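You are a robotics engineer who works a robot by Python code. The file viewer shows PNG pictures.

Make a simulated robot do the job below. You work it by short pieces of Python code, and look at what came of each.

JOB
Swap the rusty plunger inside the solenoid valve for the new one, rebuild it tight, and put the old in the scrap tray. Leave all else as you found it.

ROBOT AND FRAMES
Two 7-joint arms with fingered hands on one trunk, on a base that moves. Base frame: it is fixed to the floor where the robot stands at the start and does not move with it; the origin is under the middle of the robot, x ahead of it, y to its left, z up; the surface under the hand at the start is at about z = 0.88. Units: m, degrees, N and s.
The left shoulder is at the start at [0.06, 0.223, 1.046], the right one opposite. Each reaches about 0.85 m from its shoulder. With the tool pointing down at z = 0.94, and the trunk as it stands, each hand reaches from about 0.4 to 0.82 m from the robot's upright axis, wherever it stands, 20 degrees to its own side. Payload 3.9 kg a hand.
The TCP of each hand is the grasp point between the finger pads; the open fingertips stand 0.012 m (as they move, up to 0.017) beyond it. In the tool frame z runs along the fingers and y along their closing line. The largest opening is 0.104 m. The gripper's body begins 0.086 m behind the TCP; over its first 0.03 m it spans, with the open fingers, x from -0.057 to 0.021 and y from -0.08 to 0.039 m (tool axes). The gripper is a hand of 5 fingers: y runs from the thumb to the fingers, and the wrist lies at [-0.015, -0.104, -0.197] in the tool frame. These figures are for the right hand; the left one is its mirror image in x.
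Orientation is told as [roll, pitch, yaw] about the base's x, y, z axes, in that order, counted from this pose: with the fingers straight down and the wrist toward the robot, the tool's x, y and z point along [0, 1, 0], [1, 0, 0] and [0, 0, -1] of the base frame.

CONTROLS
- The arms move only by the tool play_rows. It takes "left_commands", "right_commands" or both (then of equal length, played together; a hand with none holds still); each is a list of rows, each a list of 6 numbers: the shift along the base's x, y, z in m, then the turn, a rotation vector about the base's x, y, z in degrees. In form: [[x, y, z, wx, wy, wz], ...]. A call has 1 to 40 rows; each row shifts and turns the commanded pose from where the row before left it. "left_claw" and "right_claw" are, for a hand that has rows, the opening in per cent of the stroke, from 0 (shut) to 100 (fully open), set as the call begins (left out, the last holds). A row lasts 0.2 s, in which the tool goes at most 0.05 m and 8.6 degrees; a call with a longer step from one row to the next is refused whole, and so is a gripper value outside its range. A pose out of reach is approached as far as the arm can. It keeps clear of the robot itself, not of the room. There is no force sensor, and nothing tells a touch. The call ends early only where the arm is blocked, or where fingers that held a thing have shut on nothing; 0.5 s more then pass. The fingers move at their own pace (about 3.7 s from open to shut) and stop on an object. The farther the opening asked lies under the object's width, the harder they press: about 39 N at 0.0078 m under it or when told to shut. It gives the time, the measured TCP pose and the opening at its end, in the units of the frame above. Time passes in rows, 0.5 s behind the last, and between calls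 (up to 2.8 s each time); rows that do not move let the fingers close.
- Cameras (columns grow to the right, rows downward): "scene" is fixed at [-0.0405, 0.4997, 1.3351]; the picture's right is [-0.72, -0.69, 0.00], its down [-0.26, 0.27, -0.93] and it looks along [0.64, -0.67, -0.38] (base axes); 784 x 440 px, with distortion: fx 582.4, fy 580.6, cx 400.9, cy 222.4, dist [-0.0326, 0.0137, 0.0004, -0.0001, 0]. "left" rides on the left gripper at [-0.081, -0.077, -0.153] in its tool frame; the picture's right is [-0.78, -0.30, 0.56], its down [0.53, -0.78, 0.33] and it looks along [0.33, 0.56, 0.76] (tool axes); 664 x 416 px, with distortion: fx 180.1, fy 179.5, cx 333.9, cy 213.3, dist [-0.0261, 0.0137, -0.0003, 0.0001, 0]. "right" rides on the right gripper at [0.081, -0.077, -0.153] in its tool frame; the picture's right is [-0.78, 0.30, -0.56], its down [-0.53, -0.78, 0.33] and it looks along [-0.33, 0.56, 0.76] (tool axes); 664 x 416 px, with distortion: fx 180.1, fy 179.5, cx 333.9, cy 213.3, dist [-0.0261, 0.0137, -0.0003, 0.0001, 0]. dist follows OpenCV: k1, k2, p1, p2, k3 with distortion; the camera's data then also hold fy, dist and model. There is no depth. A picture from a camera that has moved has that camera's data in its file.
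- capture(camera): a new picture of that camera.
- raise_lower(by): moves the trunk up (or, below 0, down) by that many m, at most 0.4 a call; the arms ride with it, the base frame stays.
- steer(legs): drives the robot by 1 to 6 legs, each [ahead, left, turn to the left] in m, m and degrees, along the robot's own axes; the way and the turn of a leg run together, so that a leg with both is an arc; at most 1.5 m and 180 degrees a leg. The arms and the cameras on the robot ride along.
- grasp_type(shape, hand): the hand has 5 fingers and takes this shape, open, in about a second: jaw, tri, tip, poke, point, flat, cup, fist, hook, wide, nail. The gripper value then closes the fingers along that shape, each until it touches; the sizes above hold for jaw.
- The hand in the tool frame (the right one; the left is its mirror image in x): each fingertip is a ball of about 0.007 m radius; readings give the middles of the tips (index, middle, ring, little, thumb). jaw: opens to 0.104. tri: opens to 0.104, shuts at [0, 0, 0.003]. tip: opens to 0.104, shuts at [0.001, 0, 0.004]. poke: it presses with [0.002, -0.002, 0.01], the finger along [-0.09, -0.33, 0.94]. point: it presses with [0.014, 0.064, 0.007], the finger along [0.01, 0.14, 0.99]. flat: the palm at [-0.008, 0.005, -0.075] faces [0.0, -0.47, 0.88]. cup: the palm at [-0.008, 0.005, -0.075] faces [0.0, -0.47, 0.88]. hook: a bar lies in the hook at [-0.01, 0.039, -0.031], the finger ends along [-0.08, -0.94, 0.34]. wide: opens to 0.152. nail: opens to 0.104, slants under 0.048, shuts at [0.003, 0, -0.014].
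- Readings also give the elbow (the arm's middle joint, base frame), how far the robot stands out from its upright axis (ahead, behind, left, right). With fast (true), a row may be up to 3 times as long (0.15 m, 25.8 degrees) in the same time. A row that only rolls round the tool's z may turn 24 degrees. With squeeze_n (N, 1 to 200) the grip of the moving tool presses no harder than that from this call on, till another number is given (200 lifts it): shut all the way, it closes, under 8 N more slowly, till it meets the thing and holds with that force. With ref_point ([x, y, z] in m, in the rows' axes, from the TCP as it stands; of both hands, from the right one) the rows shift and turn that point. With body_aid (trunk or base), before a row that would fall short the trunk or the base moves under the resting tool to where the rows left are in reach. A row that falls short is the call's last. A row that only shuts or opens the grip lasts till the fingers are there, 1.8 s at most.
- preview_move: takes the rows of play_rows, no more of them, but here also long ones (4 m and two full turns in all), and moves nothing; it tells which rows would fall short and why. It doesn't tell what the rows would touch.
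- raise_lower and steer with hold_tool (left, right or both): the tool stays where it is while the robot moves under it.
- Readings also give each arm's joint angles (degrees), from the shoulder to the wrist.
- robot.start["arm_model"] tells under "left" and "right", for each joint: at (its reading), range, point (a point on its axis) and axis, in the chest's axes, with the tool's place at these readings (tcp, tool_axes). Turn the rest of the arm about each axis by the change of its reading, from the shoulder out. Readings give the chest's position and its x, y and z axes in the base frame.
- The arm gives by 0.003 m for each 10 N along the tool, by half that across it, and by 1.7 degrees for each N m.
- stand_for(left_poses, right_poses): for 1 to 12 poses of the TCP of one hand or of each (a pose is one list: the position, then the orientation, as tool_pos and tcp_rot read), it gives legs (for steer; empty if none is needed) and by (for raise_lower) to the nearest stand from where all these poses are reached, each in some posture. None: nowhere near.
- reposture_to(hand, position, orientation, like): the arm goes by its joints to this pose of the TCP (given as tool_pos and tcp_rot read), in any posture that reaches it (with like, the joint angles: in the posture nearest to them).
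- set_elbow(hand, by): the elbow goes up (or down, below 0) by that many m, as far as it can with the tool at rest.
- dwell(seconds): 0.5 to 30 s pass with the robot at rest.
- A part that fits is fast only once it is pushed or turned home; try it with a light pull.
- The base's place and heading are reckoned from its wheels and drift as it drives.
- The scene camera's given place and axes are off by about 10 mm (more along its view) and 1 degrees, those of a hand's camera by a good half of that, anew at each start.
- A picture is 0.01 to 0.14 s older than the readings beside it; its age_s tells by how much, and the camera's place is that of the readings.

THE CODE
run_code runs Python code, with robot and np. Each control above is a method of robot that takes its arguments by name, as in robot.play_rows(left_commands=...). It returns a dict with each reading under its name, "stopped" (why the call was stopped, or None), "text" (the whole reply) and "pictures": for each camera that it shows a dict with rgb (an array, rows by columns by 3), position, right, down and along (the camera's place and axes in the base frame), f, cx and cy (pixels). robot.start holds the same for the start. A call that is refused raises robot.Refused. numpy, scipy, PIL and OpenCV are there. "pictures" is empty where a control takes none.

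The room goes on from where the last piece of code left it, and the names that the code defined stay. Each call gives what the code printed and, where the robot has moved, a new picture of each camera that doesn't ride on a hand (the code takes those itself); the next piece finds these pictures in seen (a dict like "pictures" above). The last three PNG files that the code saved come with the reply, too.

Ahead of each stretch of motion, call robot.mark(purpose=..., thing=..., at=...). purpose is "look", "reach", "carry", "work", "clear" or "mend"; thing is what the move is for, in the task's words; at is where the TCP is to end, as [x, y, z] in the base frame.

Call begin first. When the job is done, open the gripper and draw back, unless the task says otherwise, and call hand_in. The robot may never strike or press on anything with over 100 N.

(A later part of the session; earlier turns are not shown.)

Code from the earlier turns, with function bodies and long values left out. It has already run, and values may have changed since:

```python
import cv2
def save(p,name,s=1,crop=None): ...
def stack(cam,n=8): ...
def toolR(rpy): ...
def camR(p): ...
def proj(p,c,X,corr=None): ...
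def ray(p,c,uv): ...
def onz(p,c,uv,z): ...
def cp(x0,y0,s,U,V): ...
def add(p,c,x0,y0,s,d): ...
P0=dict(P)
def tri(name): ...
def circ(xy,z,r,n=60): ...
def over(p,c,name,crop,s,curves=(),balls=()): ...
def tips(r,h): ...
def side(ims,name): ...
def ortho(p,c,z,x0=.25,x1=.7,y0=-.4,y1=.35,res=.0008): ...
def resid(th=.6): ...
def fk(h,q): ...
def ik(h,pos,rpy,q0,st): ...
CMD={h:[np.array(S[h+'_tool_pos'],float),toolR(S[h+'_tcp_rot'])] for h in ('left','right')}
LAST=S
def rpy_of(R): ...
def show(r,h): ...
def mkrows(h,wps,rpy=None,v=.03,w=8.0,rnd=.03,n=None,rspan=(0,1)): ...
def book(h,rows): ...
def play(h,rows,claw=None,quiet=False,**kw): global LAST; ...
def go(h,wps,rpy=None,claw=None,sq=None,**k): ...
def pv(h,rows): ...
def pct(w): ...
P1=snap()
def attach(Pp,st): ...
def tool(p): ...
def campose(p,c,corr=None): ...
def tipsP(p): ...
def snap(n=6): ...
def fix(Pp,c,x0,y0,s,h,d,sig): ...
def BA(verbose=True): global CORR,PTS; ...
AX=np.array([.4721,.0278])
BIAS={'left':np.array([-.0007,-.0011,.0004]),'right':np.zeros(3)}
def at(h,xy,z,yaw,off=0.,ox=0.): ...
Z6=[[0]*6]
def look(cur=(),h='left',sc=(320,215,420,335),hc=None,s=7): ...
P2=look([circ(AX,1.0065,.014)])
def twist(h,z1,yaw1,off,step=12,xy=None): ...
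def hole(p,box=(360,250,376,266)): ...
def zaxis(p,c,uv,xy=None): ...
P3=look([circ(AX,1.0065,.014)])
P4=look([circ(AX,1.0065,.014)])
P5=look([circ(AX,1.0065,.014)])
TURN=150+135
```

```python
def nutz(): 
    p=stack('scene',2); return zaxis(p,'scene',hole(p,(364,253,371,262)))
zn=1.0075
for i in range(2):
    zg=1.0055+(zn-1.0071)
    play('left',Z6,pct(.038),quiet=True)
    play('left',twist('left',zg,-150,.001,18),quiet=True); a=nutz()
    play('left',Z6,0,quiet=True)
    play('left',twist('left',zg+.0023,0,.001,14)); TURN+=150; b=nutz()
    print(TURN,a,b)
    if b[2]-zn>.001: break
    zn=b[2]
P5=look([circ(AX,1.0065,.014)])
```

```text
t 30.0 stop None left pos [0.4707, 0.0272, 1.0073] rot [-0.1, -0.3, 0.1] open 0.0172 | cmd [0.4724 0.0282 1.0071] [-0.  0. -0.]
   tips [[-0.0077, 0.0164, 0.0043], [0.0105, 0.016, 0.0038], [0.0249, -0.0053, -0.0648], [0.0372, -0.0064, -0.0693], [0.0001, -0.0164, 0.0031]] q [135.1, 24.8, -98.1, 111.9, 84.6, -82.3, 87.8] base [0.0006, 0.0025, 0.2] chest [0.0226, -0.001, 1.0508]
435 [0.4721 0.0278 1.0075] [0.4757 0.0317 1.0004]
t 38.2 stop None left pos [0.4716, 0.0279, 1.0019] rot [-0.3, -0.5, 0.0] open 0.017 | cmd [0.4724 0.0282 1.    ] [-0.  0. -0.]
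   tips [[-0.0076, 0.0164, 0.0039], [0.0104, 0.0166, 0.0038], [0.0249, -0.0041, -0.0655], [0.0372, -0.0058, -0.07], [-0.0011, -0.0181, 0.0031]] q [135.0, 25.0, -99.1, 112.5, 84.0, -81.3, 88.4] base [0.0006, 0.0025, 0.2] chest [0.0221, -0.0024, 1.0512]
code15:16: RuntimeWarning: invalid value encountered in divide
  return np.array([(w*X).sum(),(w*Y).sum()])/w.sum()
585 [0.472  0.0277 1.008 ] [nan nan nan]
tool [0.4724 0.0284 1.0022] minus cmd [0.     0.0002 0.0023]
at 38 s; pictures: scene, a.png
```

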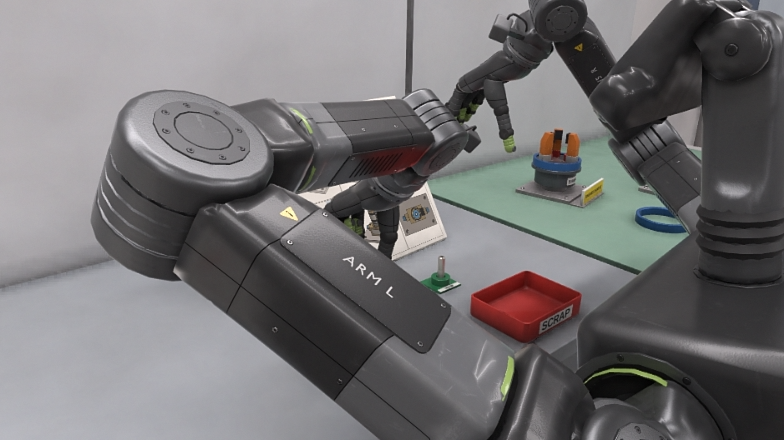

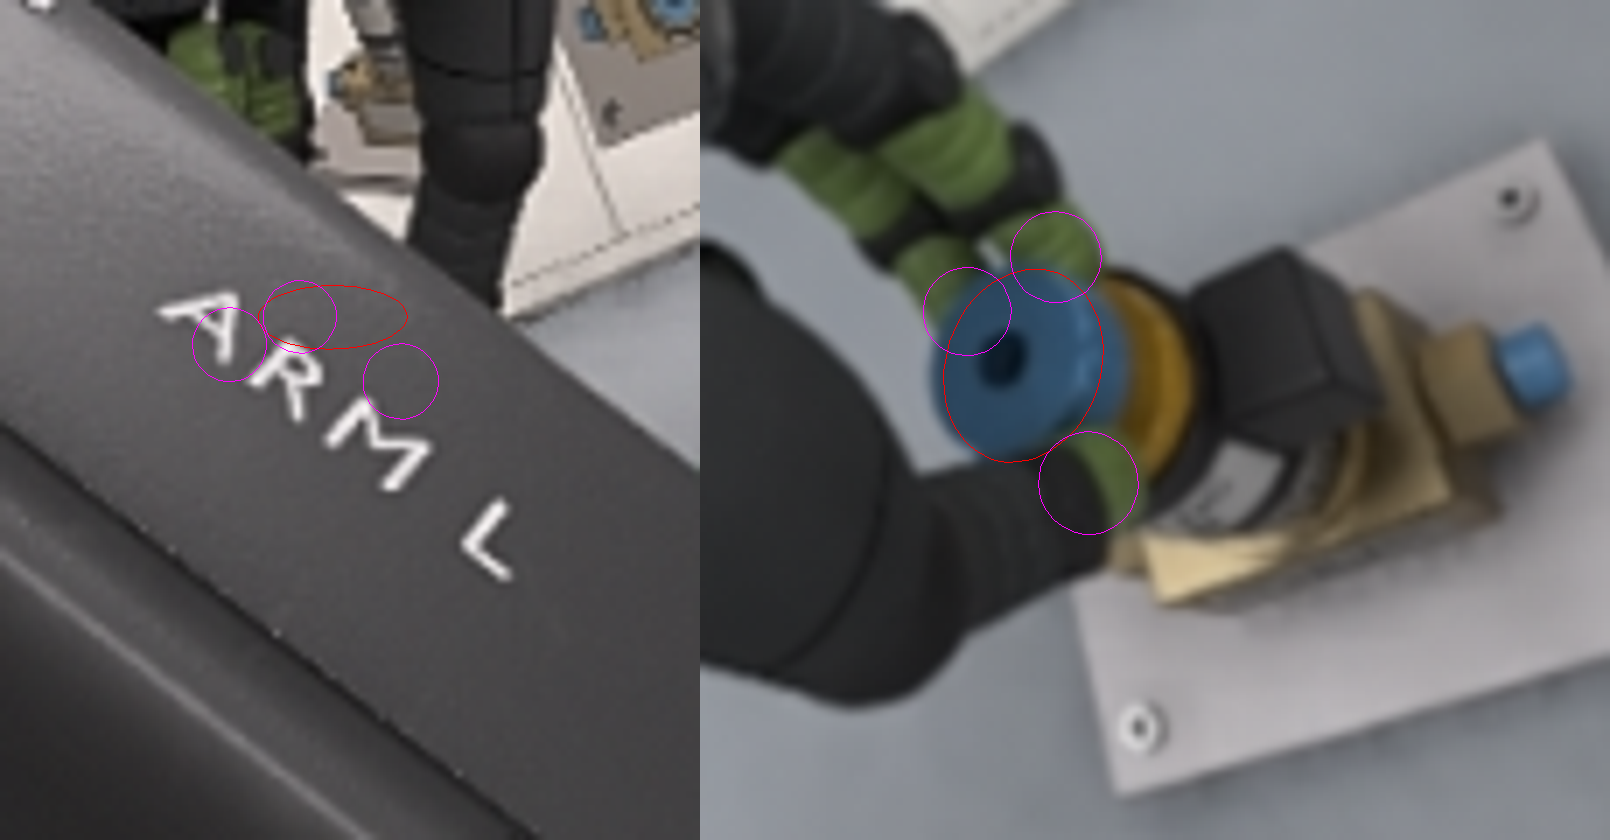

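```python
play('left',[[0,0,.002,0,0,0]]*2)
P6=look([circ(AX,1.0065,.014)])
def shift(pa,pb,box,m=8):
    g=lambda p:cv2.resize(p['rgb'].astype(np.float32),None,fx=5,fy=5,interpolation=cv2.INTER_CUBIC)
    A,B=g(pa),g(pb); x0,y0,x1,y1=[5*v for v in box]; M=5*m
    r=cv2.matchTemplate(B[y0-M:y1+M,x0-M:x1+M],A[y0:y1,x0:x1],cv2.TM_CCOEFF_NORMED); _,v,_,l=cv2.minMaxLoc(r)
    return (np.array(l)-M)/5,round(v,2)
print('nut',shift(P5['left'],P6['left'],(322,240,335,253)),'connector',shift(P5['left'],P6['left'],(360,228,385,262)))
side([over(Q['left'],'left',None,(305,220,385,285),9) for Q in (P5,P6)],'b.png')
```

```text
t 39.0 stop None left pos [0.4713, 0.0282, 1.0033] rot [0.0, -0.1, 0.2] open 0.0164 | cmd [0.4724 0.0282 1.004 ] [-0.  0. -0.]
   tips [[-0.0076, 0.0164, 0.0039], [0.0104, 0.0166, 0.0038], [0.0249, -0.0041, -0.0655], [0.0373, -0.0064, -0.0707], [-0.0023, -0.0177, 0.0031]] q [135.1, 24.8, -99.0, 112.3, 84.4, -81.7, 88.3] base [0.0006, 0.0025, 0.2] chest [0.023, -0.0008, 1.0528]
tool [0.4718 0.0282 1.0034] minus cmd [-0.0006 -0.     -0.0006]
nut (array([0.6, 0. ]), 0.98) connector (array([ 0.6, -0.2]), 1.0)
at 39 s; pictures: scene, a.png, b.png
```

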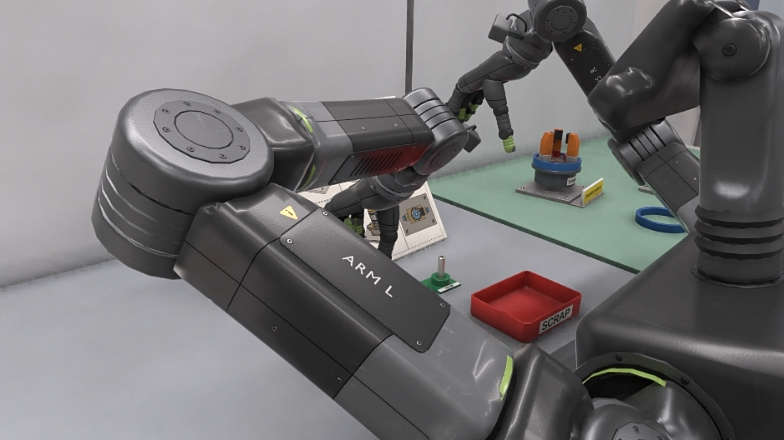

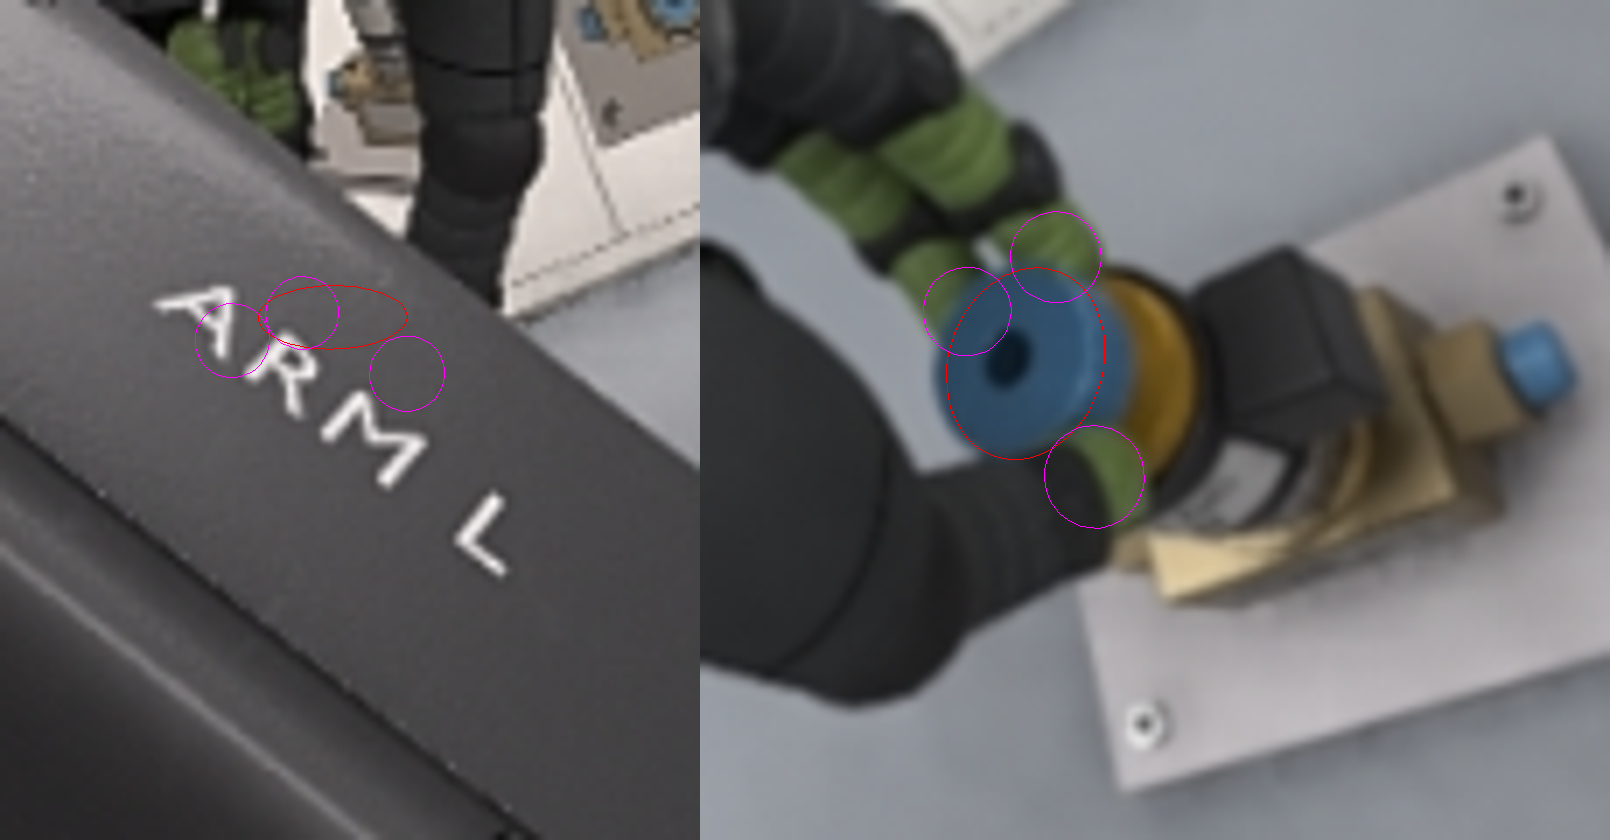

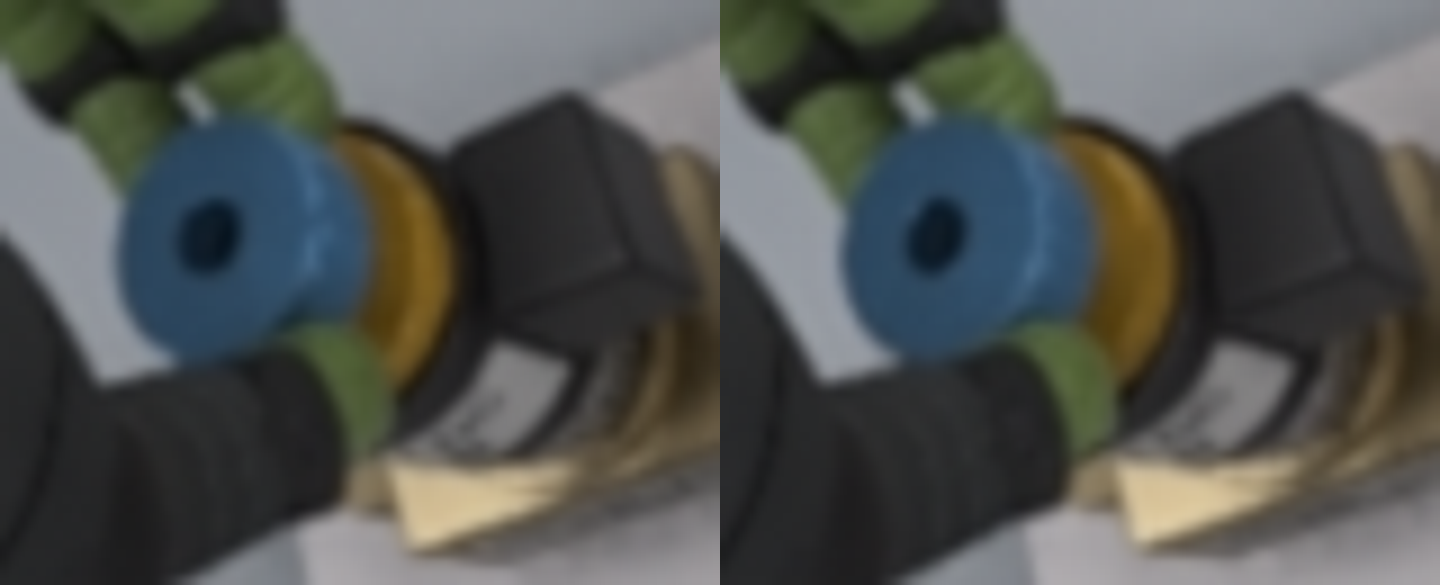

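```python
def nut_stroke():
    global TURN,P7
    zg=1.0045+TURN/360*.0011-.0004
    play('left',Z6,pct(.038),quiet=True)
    play('left',twist('left',zg,-150,.001,18),quiet=True); a=nutz()
    play('left',Z6,0,quiet=True)
    play('left',twist('left',zg+.003,0,.001,14)); print('before',TURN,a); TURN+=150
    P7=look([circ(AX,1.0065,.014)])
    print('nut',shift(P6['left'],P7['left'],(322,240,335,253)),'connector',shift(P6['left'],P7['left'],(360,228,385,262)))
nut_stroke()
```

```text
t 47.6 stop None left pos [0.4707, 0.0294, 1.0066] rot [-0.3, -0.1, 0.0] open 0.0177 | cmd [0.4724 0.0282 1.0078] [-0.  0. -0.]
   tips [[-0.0085, 0.0164, 0.0033], [0.009, 0.0162, 0.0041], [0.0247, -0.0043, -0.0662], [0.0374, -0.0051, -0.072], [0.0002, -0.0169, 0.0018]] q [137.3, 24.7, -100.5, 112.0, 86.0, -80.0, 87.7] base [0.0006, 0.0025, 0.2] chest [0.0231, -0.0001, 1.0517]
before 585 [0.472  0.0277 1.0086]
tool [0.4709 0.0281 1.0064] minus cmd [-0.0015 -0.0001 -0.0014]
nut (array([2.6, 0.4]), 0.99) connector (array([1.4, 0.6]), 0.99)
at 48 s; pictures: scene, a.png
```

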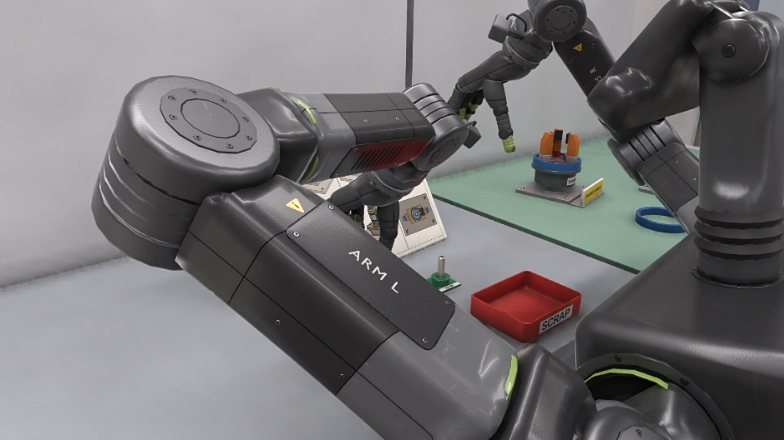

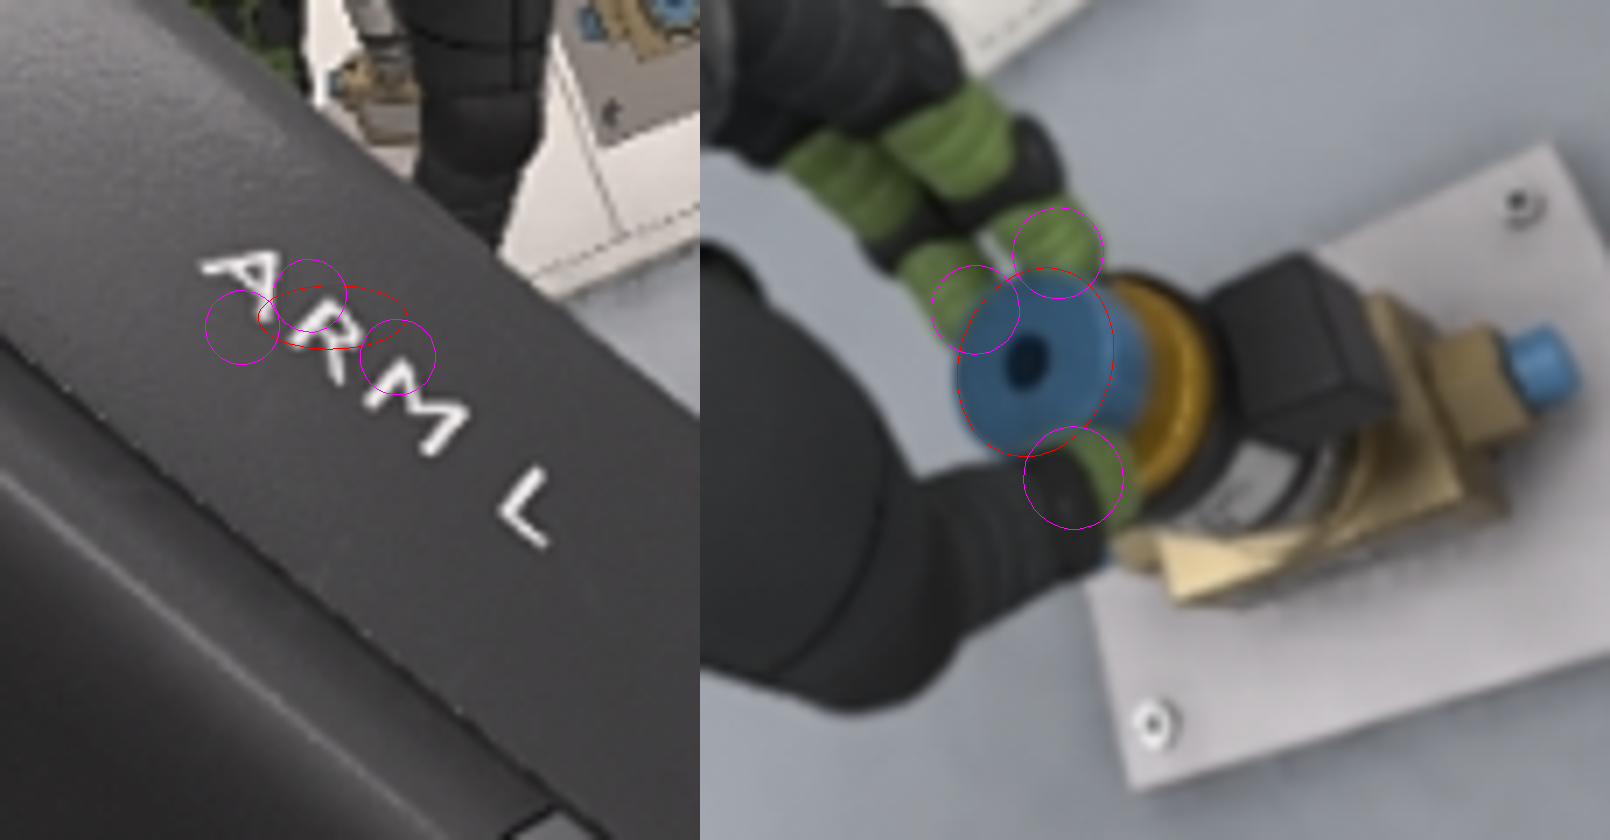

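```python
side([over(Q['left'],'left',None,(305,220,385,285),9) for Q in (P6,P7)],'b.png')
side([over(Q['right'],'right',None,(20,130,170,260),5) for Q in (P6,P7)],'c.png')
for nm,b in dict(washer=(349,235,360,265),screwFR=(395,217,408,230),screwNR=(342,292,356,305),blue=(395,239,412,255),thumb=(300,250,340,290)).items(): print(nm,shift(P6['left'],P7['left'],b))
```

```text
washer (array([2. , 0.6]), 0.96)
screwFR (array([0.4, 0.8]), 0.98)
screwNR (array([1.4, 0. ]), 0.94)
blue (array([0.6, 0.4]), 0.99)
thumb (array([0. , 0.4]), 0.97)
at 48 s; pictures: b.png, c.png
```

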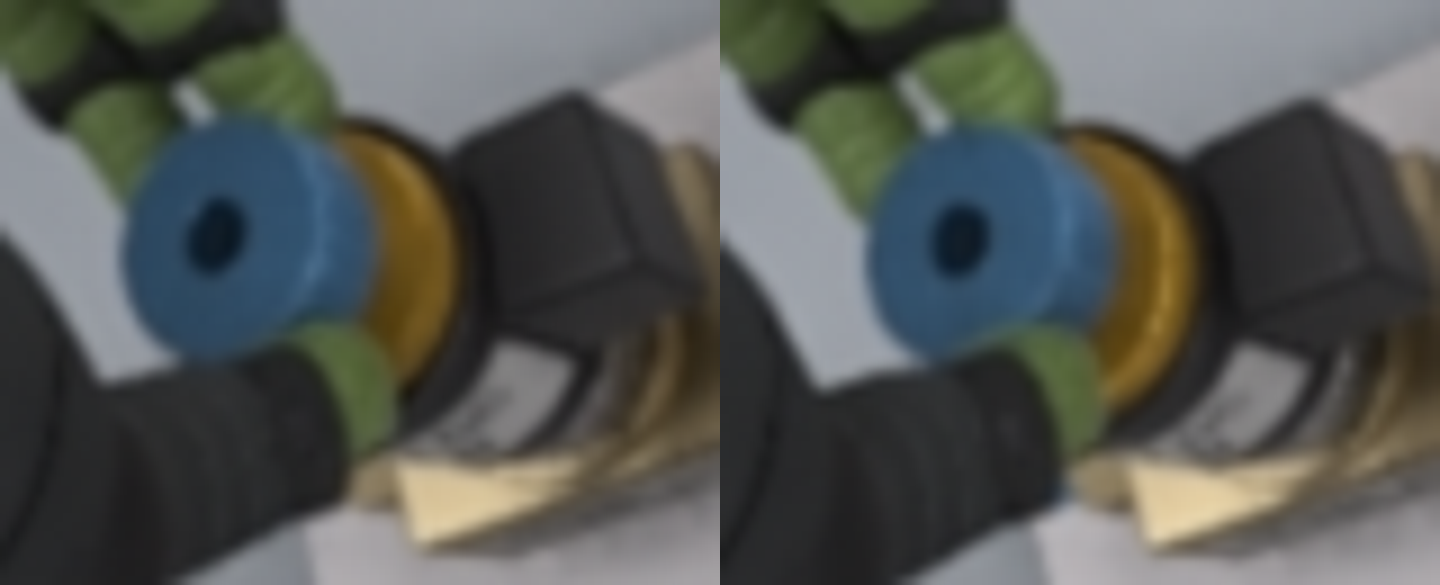

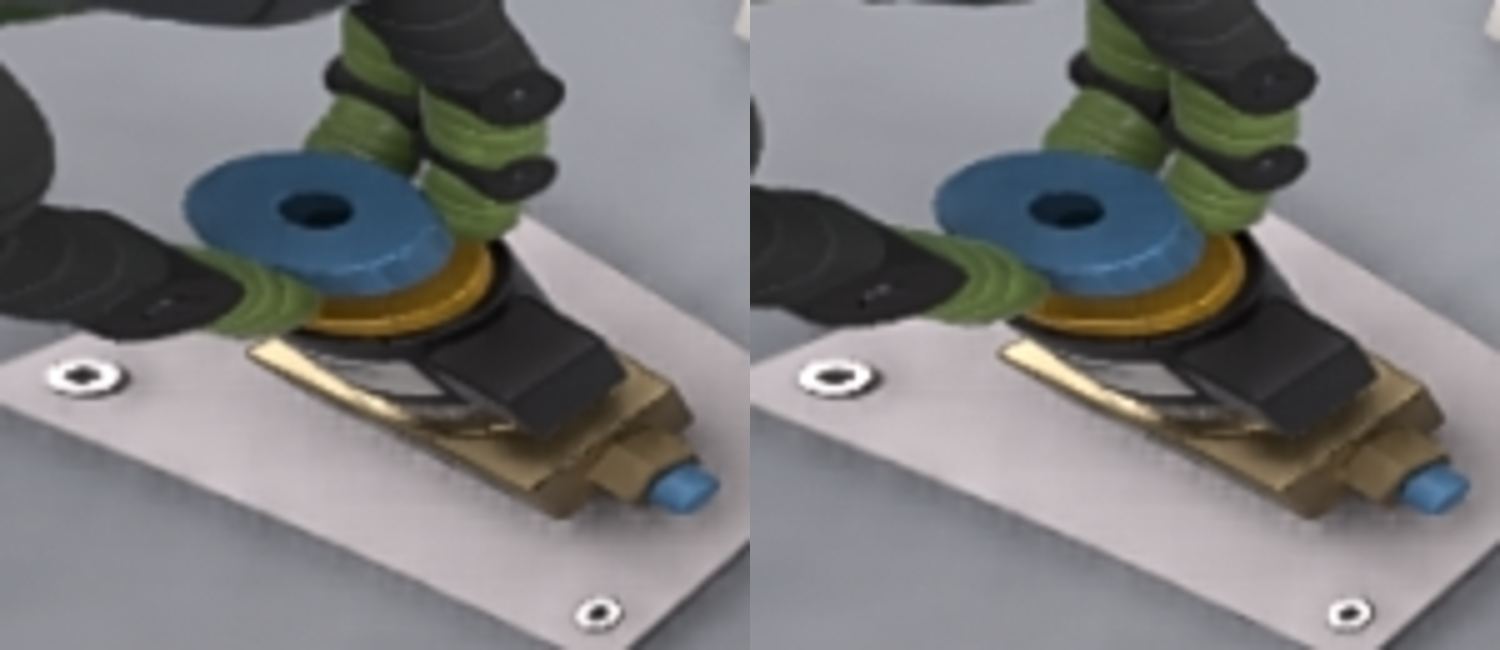

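```python
def shift(pa,pb,box,m=8,k=10):
    x0,y0,x1,y1=box
    g=lambda a:cv2.resize(a.astype(np.float32),None,fx=k,fy=k,interpolation=cv2.INTER_CUBIC)
    A=g(pa['rgb'][y0-m:y1+m,x0-m:x1+m])[k*m:-k*m,k*m:-k*m]; B=g(pb['rgb'][y0-m:y1+m,x0-m:x1+m])
    r=cv2.matchTemplate(B,A,cv2.TM_CCOEFF_NORMED); _,v,_,l=cv2.minMaxLoc(r)
    return (np.array(l)-k*m)/k,round(v,2)
print('px per mm',proj(P0['right'],'right',np.r_[AX,1.0075])-proj(P0['right'],'right',np.r_[AX,1.0065]))
def rcheck(Q):
    print('hole',shift(P6['right'],Q['right'],(72,166,95,179)),'edge',shift(P6['right'],Q['right'],(88,178,112,191)),'conn',shift(P6['right'],Q['right'],(115,195,162,228)),'screw',shift(P6['right'],Q['right'],(27,198,48,212)))
for Q in (P0,P3,P5,P7): rcheck(Q)
```

```text
px per mm [-0.5381 -0.4999]
hole (array([-3.1, -1.2]), 0.47) edge (array([1.7, 0.8]), 0.79) conn (array([0.9, 0.3]), 0.95) screw (array([1.1, 0.5]), 0.91)
hole (array([0.8, 0.4]), 0.98) edge (array([ 1.3, -0.2]), 0.92) conn (array([ 0.2, -0.2]), 0.99) screw (array([6.3, 3.3]), 0.12)
hole (array([-0.1, -0.4]), 0.99) edge (array([-0.2, -0.2]), 0.99) conn (array([ 0. , -0.3]), 0.99) screw (array([ 0.2, -0.3]), 0.95)
hole (array([0.1, 0. ]), 1.0) edge (array([0.1, 0.1]), 0.98) conn (array([0.2, 0.1]), 1.0) screw (array([0.4, 0.1]), 0.94)
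at 48 s; pictures: none, as the robot has not moved
```

```python
nut_stroke(); rcheck(P7)
side([over(Q['right'],'right',None,(20,130,170,260),5) for Q in (P6,P7)],'c.png')
```

```text
t 56.2 stop None left pos [0.4717, 0.0284, 1.0074] rot [-0.3, -0.2, 0.4] open 0.0157 | cmd [0.4724 0.0282 1.0082] [-0.  0. -0.]
   tips [[-0.008, 0.0139, 0.0053], [0.0091, 0.0178, 0.0036], [0.0246, -0.005, -0.0659], [0.0377, -0.0058, -0.0702], [-0.0004, -0.018, 0.0026]] q [138.6, 24.2, -102.2, 111.8, 86.8, -78.6, 88.3] base [0.0006, 0.0025, 0.2] chest [0.0216, -0.0007, 1.0528]
before 735 [0.4722 0.0279 1.009 ]
tool [0.4721 0.0276 1.0078] minus cmd [-0.0003 -0.0006 -0.0005]
nut (array([1.5, 1.3]), 0.99) connector (array([0.6, 1.7]), 0.99)
hole (array([-1.1, -0.7]), 0.97) edge (array([-0.8, -0.3]), 0.97) conn (array([-0.1, -0.1]), 1.0) screw (array([-0.2,  0. ]), 0.96)
at 56 s; pictures: scene, a.png, c.png
```

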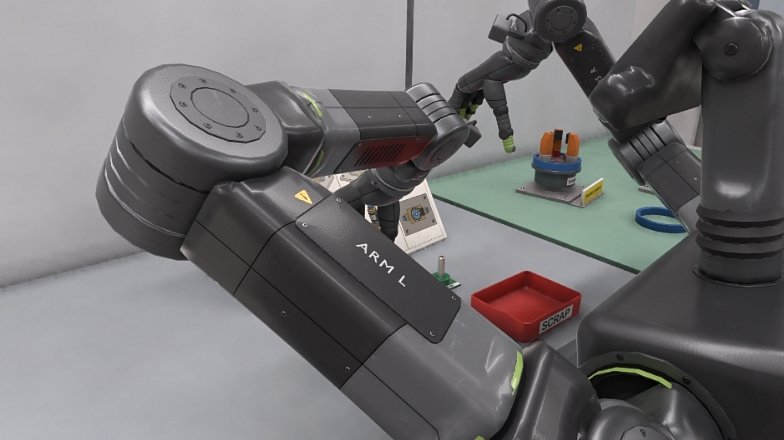

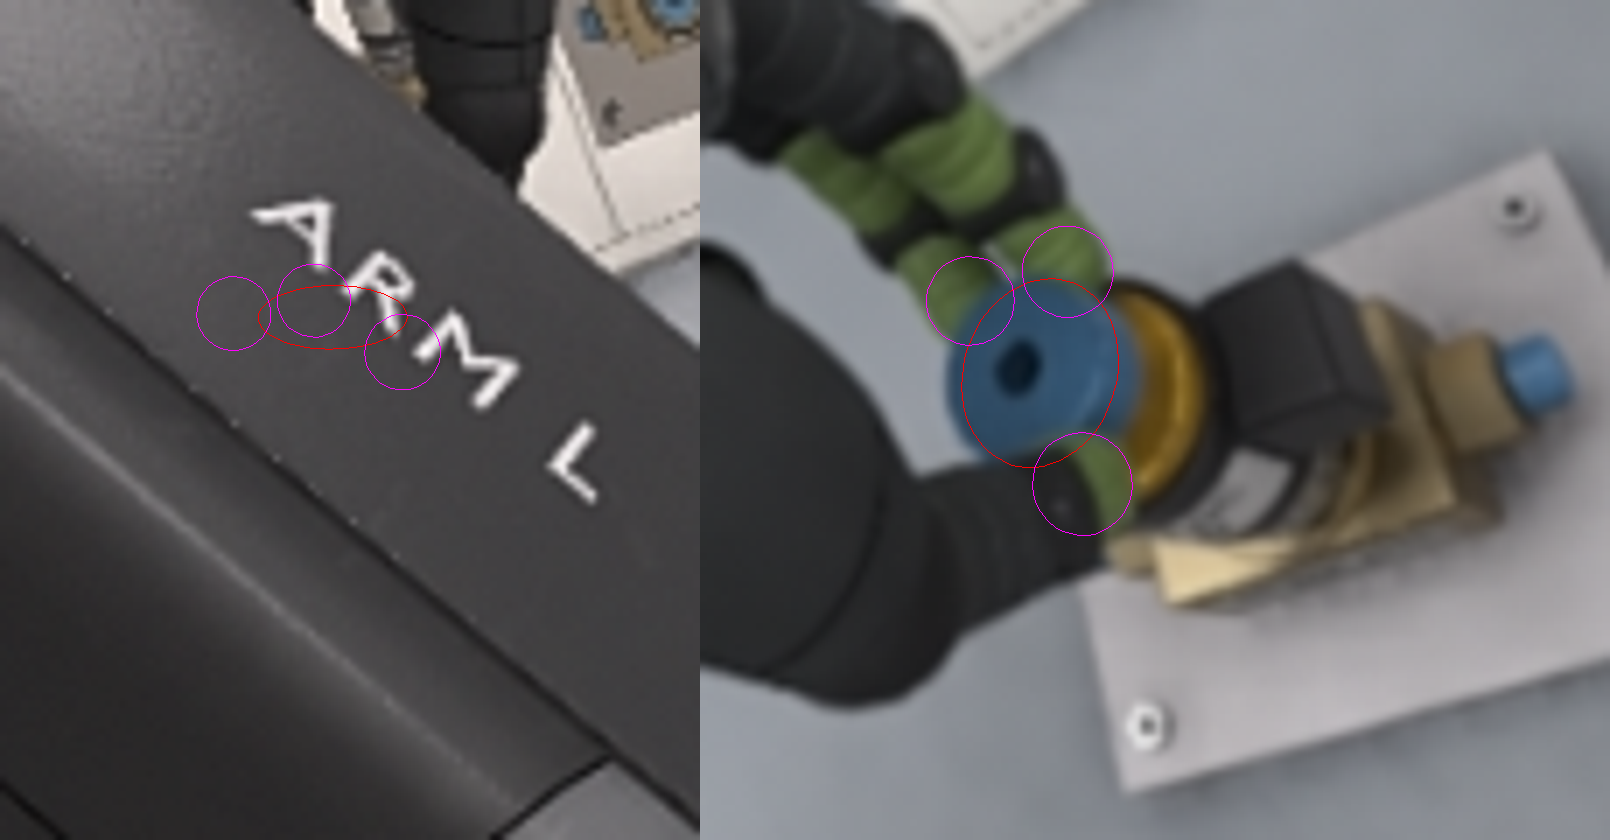

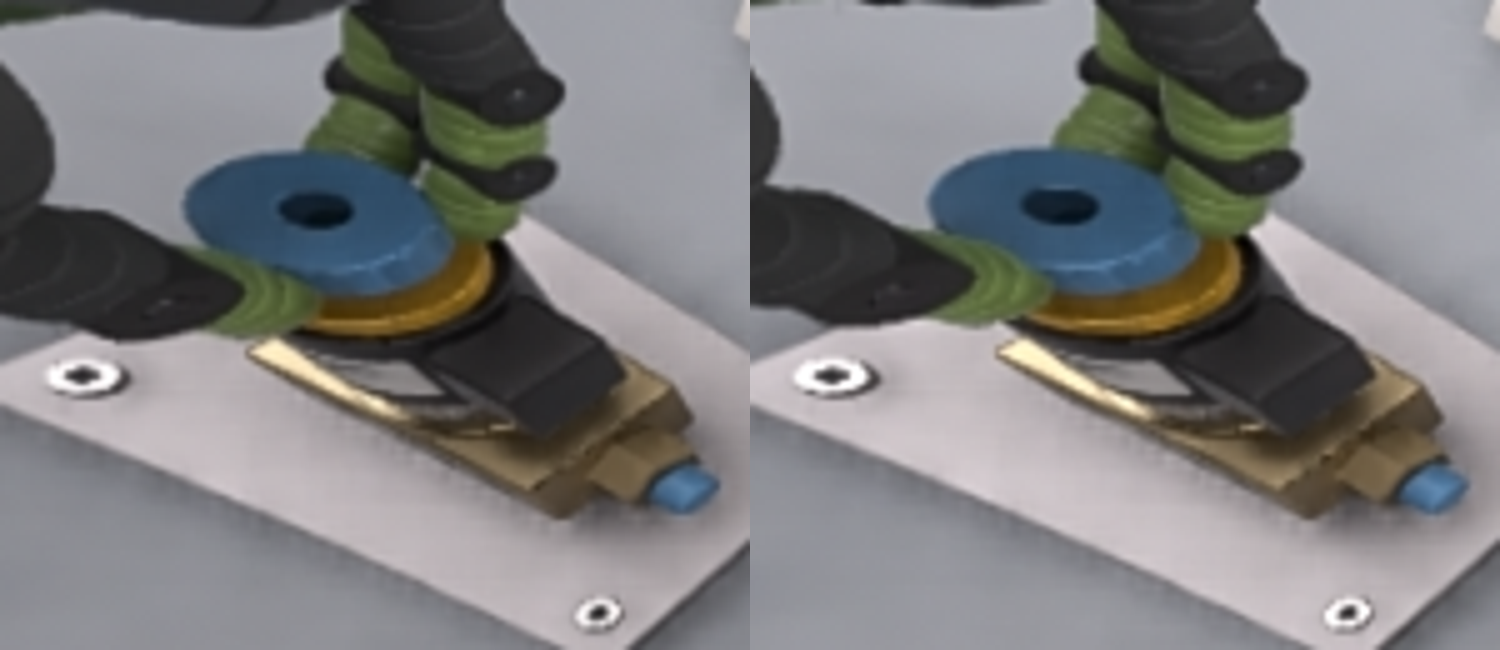

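```python
play('left',[[0,0,.0015,0,0,0]]*2)
P8=look(); rcheck(P8)
print('nut',shift(P7['left'],P8['left'],(324,241,337,254)),'connector',shift(P7['left'],P8['left'],(360,228,385,262)))
```

```text
t 56.9 stop None left pos [0.4698, 0.0274, 1.0081] rot [-0.2, 0.0, 0.4] open 0.0157 | cmd [0.4724 0.0282 1.0112] [-0.  0. -0.]
   tips [[-0.008, 0.0139, 0.0053], [0.0087, 0.0162, 0.004], [0.0246, -0.005, -0.0659], [0.0377, -0.0058, -0.0702], [-0.0004, -0.018, 0.0026]] q [138.6, 24.1, -102.2, 111.6, 87.1, -78.8, 88.0] base [0.0006, 0.0025, 0.2] chest [0.022, -0.0008, 1.0527]
tool [0.4712 0.0266 1.0085] minus cmd [-0.0012 -0.0016 -0.0027]
hole (array([-1.2, -0.7]), 0.96) edge (array([-0.9, -0.4]), 0.97) conn (array([-0.2, -0.1]), 0.99) screw (array([-0.4,  0. ]), 0.95)
nut (array([0.5, 0.1]), 0.99) connector (array([ 0.4, -0.1]), 1.0)
at 57 s; pictures: scene, a.png
```

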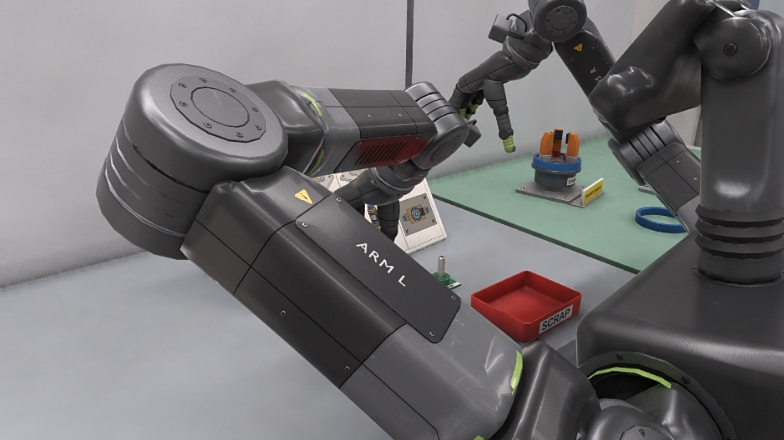

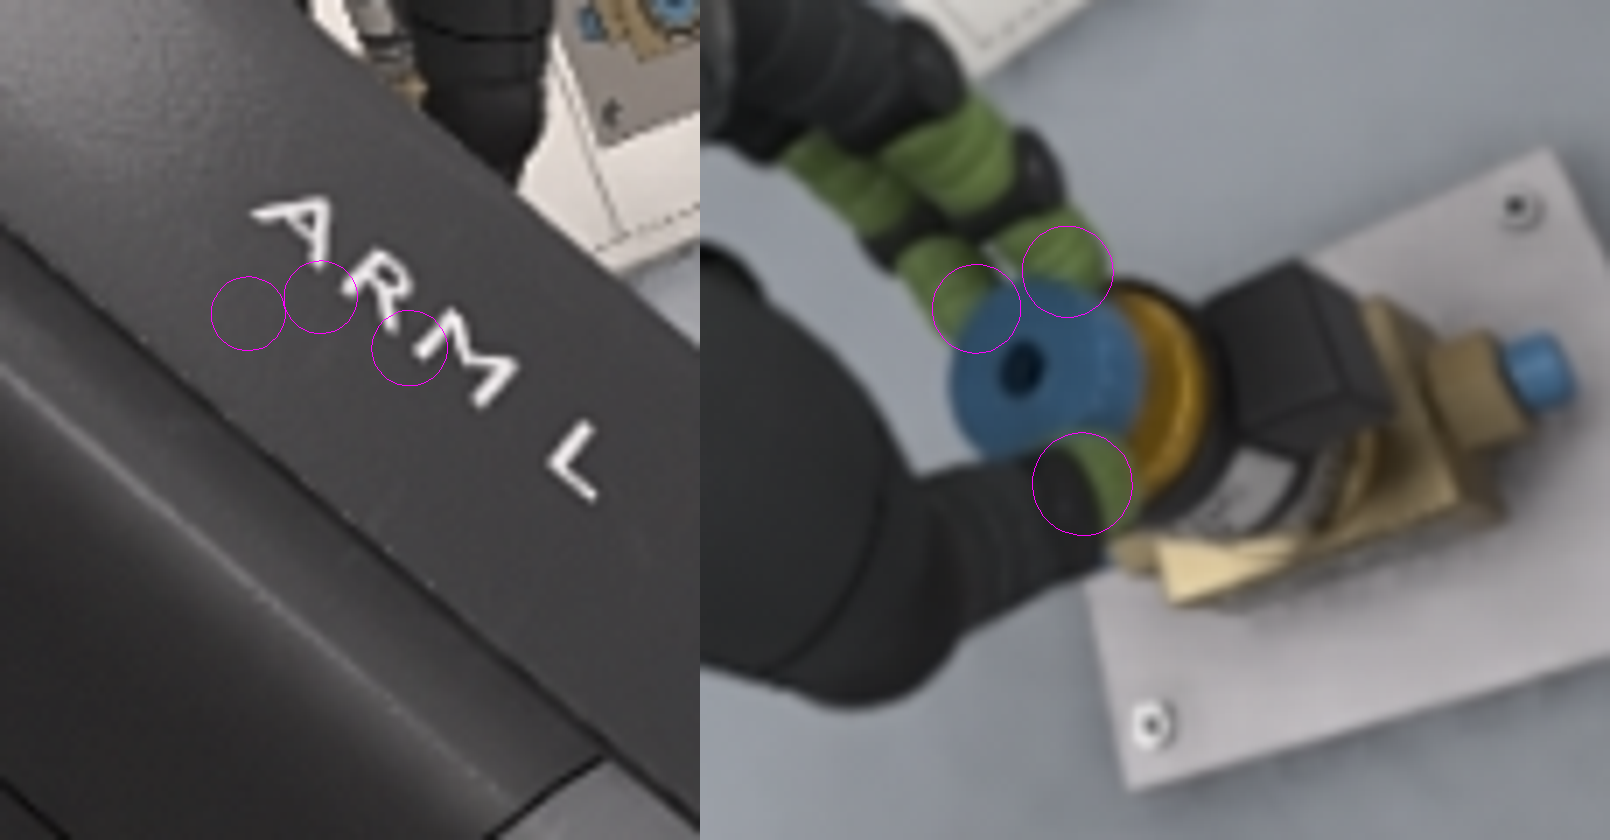

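```python
def nut_stroke():
    global TURN,P7
    zg=1.0041+TURN/360*.0012
    play('left',Z6,pct(.038),quiet=True)
    play('left',twist('left',zg,-150,.001,18),quiet=True); a=nutz()
    play('left',Z6,0,quiet=True)
    play('left',twist('left',zg+.004,0,.001,14)); print('before',TURN,a); TURN+=150
    P7=look([circ(AX,1.0065,.014)]); rcheck(P7)
nut_stroke()
```

```text
t 65.6 stop None left pos [0.471, 0.028, 1.0089] rot [0.4, -0.1, 0.3] open 0.0181 | cmd [0.4724 0.0282 1.0099] [-0.  0. -0.]
   tips [[-0.0095, 0.0148, 0.0034], [0.0078, 0.0168, 0.0045], [0.0255, -0.0038, -0.065], [0.0369, -0.006, -0.0704], [-0.0008, -0.0173, 0.0031]] q [140.0, 23.9, -103.4, 111.6, 87.9, -77.9, 87.6] base [0.0006, 0.0025, 0.2] chest [0.0224, -0.0014, 1.0515]
before 885 [0.4719 0.0276 1.0097]
tool [0.4713 0.0283 1.0091] minus cmd [-0.0011  0.0001 -0.0009]
hole (array([-0.7, -0.9]), 0.98) edge (array([-0.5, -0.8]), 0.98) conn (array([ 0.1, -0.2]), 0.99) screw (array([ 0.3, -0.2]), 0.95)
at 66 s; pictures: scene, a.png
```

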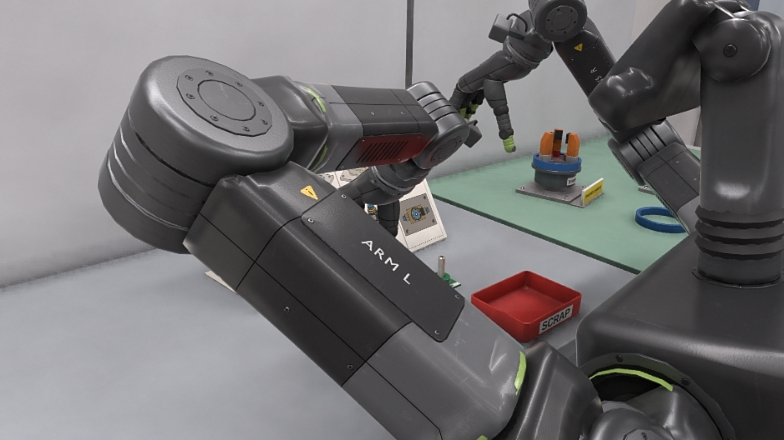

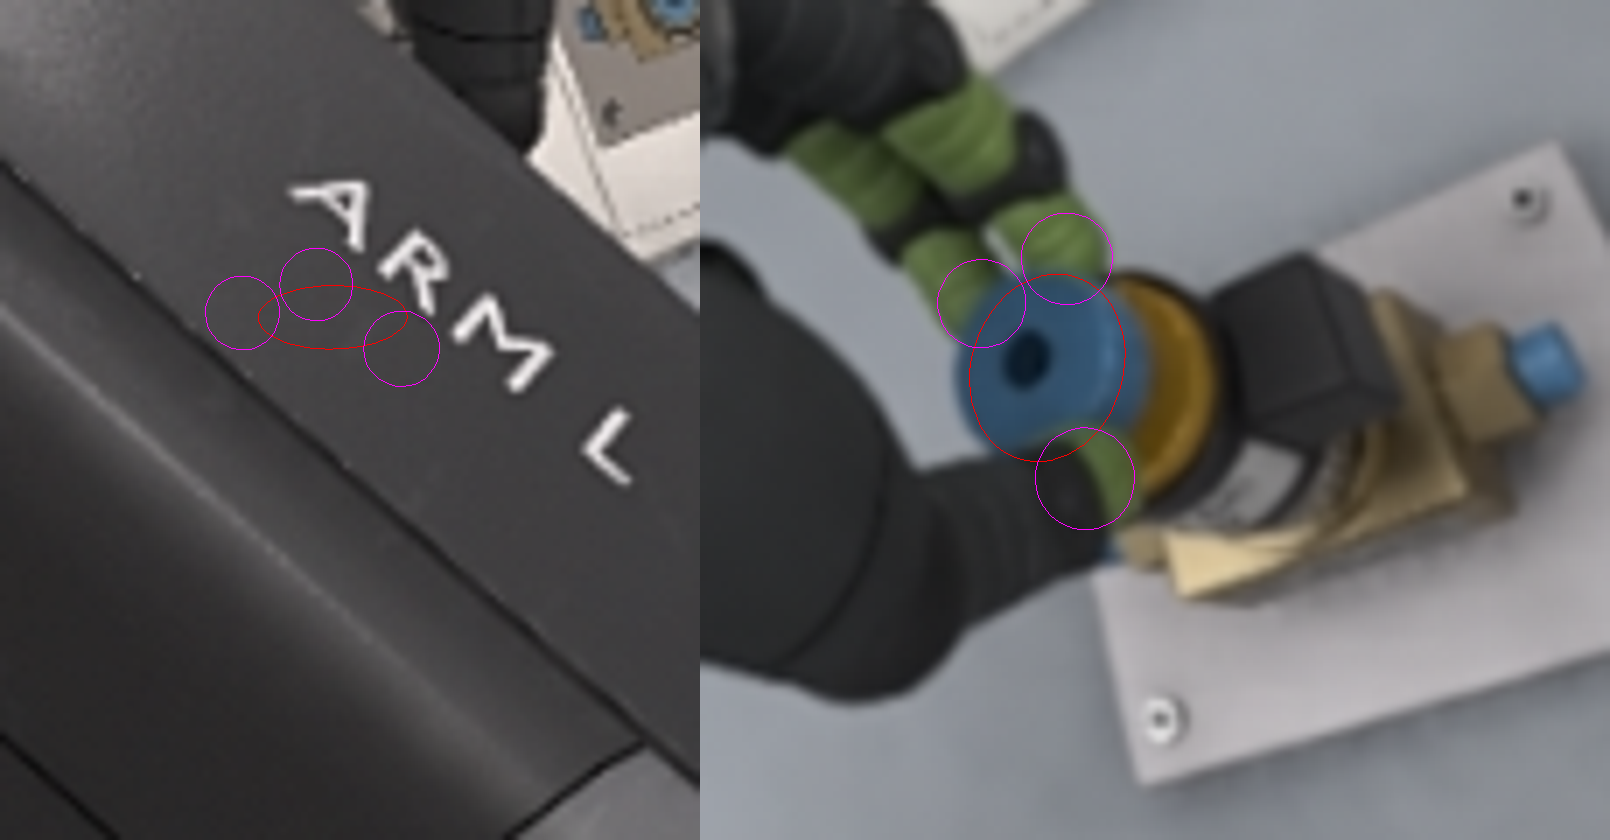

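```python
nut_stroke()
```

```text
t 74.4 stop None left pos [0.4718, 0.028, 1.0131] rot [0.0, -0.1, 0.3] open 0.0193 | cmd [0.4724 0.0282 1.0104] [-0.  0. -0.]
   tips [[-0.0096, 0.017, 0.0044], [0.0088, 0.0151, 0.004], [0.0254, -0.0041, -0.0657], [0.0372, -0.0048, -0.0709], [0.0001, -0.0167, 0.0019]] q [141.0, 23.7, -104.0, 111.1, 88.8, -77.2, 87.3] base [0.0006, 0.0025, 0.2] chest [0.0221, -0.0005, 1.0525]
before 1035 [0.472  0.0277 1.0101]
tool [0.4725 0.0282 1.0132] minus cmd [ 0.0001 -0.      0.0028]
hole (array([-2.5, -3.3]), 0.97) edge (array([-1.5, -2.7]), 0.96) conn (array([0.3, 0. ]), 0.99) screw (array([0.4, 0. ]), 0.95)
at 74 s; pictures: scene, a.png
```

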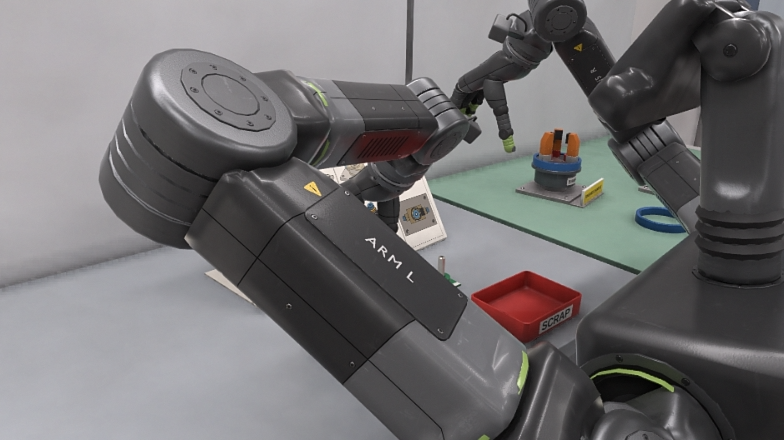

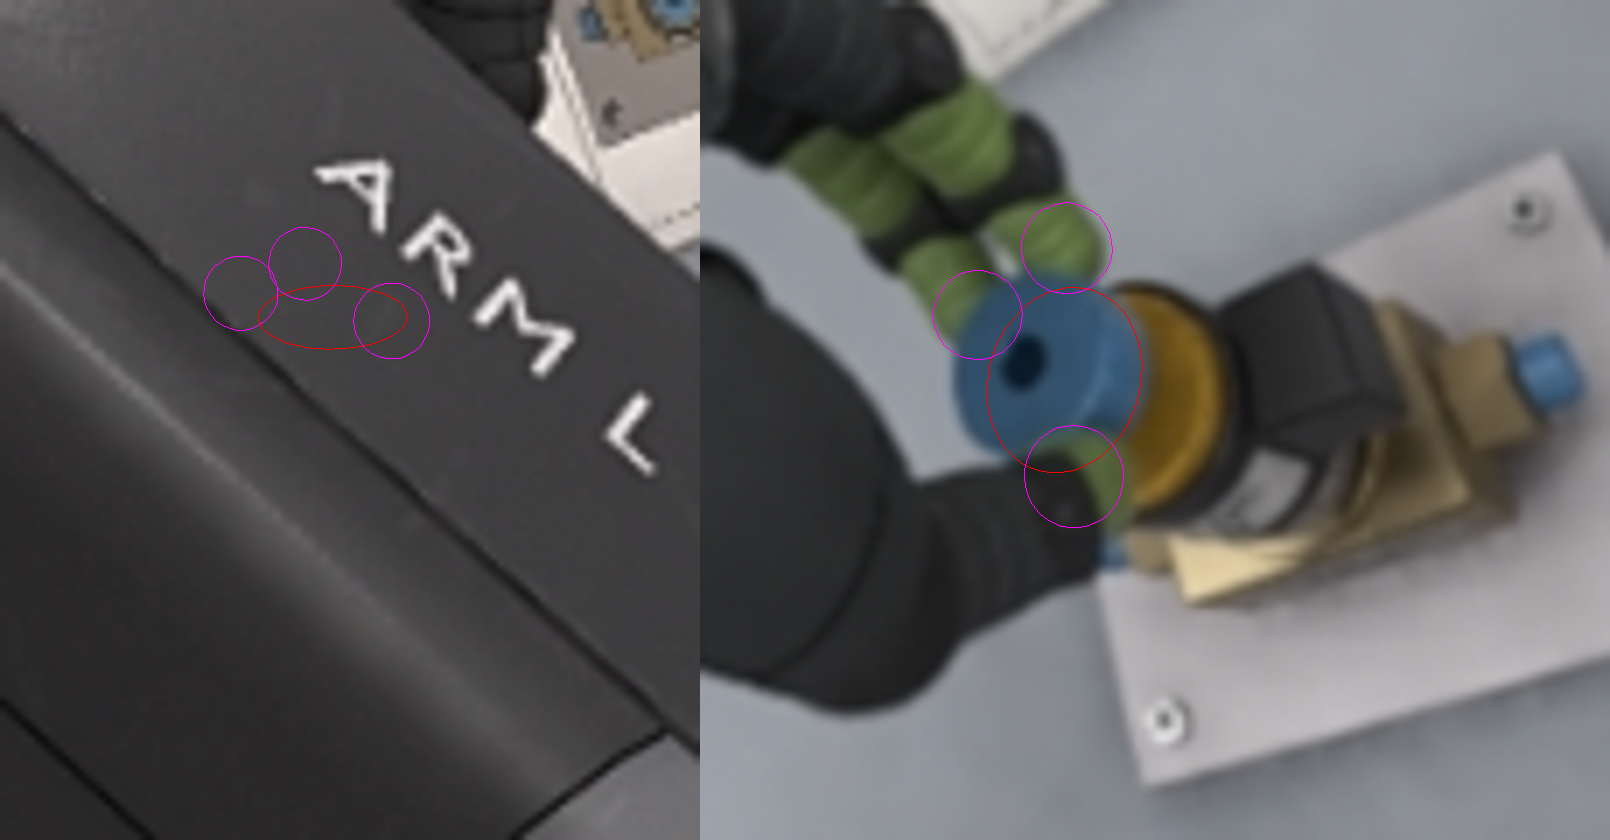

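```python
NUTP=np.array([.50,.165]); COILP=np.array([.50,.245])
robot.mark(purpose='carry',thing='blue cap nut: set it aside on the table',at=[.50,.165,.893])
c=CMD['left'][0]
rows=mkrows('left',[c+[0,0,.04],at('left',NUTP,1.02,0,.001),at('left',NUTP,.905,0,.001)],v=.025,rnd=.05); pv('left',rows); print(rows[:3])
play('left',rows)
P9=look([circ(NUTP,.8805,.014)]); print(LAST['left_elbow'])
save(P9['left'],'b.png',2)
```

```text
every row is in reach
[[0.     0.     0.0082 0.     0.     0.    ]
 [0.0002 0.0008 0.0163 0.     0.     0.    ]
 [0.0043 0.021  0.0084 0.     0.     0.    ]]
t 78.1 stop None left pos [0.4985, 0.1656, 0.907] rot [0.0, -0.1, 0.2] open 0.0199 | cmd [0.5003 0.1654 0.9039] [-0.  0. -0.]
   tips [[-0.0096, 0.017, 0.0044], [0.0088, 0.0151, 0.004], [0.0254, -0.0041, -0.0657], [0.0372, -0.0048, -0.0709], [0.0001, -0.0167, 0.0019]] q [130.7, 47.1, -114.6, 122.2, 69.6, -68.2, 80.1] base [0.0006, 0.0025, 0.2] chest [0.0227, 0.0006, 1.0518]
tool [0.4995 0.1653 0.9074] minus cmd [-0.0008 -0.0001  0.0035]
[0.2692, 0.4562, 1.162]
at 78 s; pictures: scene, a.png, b.png
```

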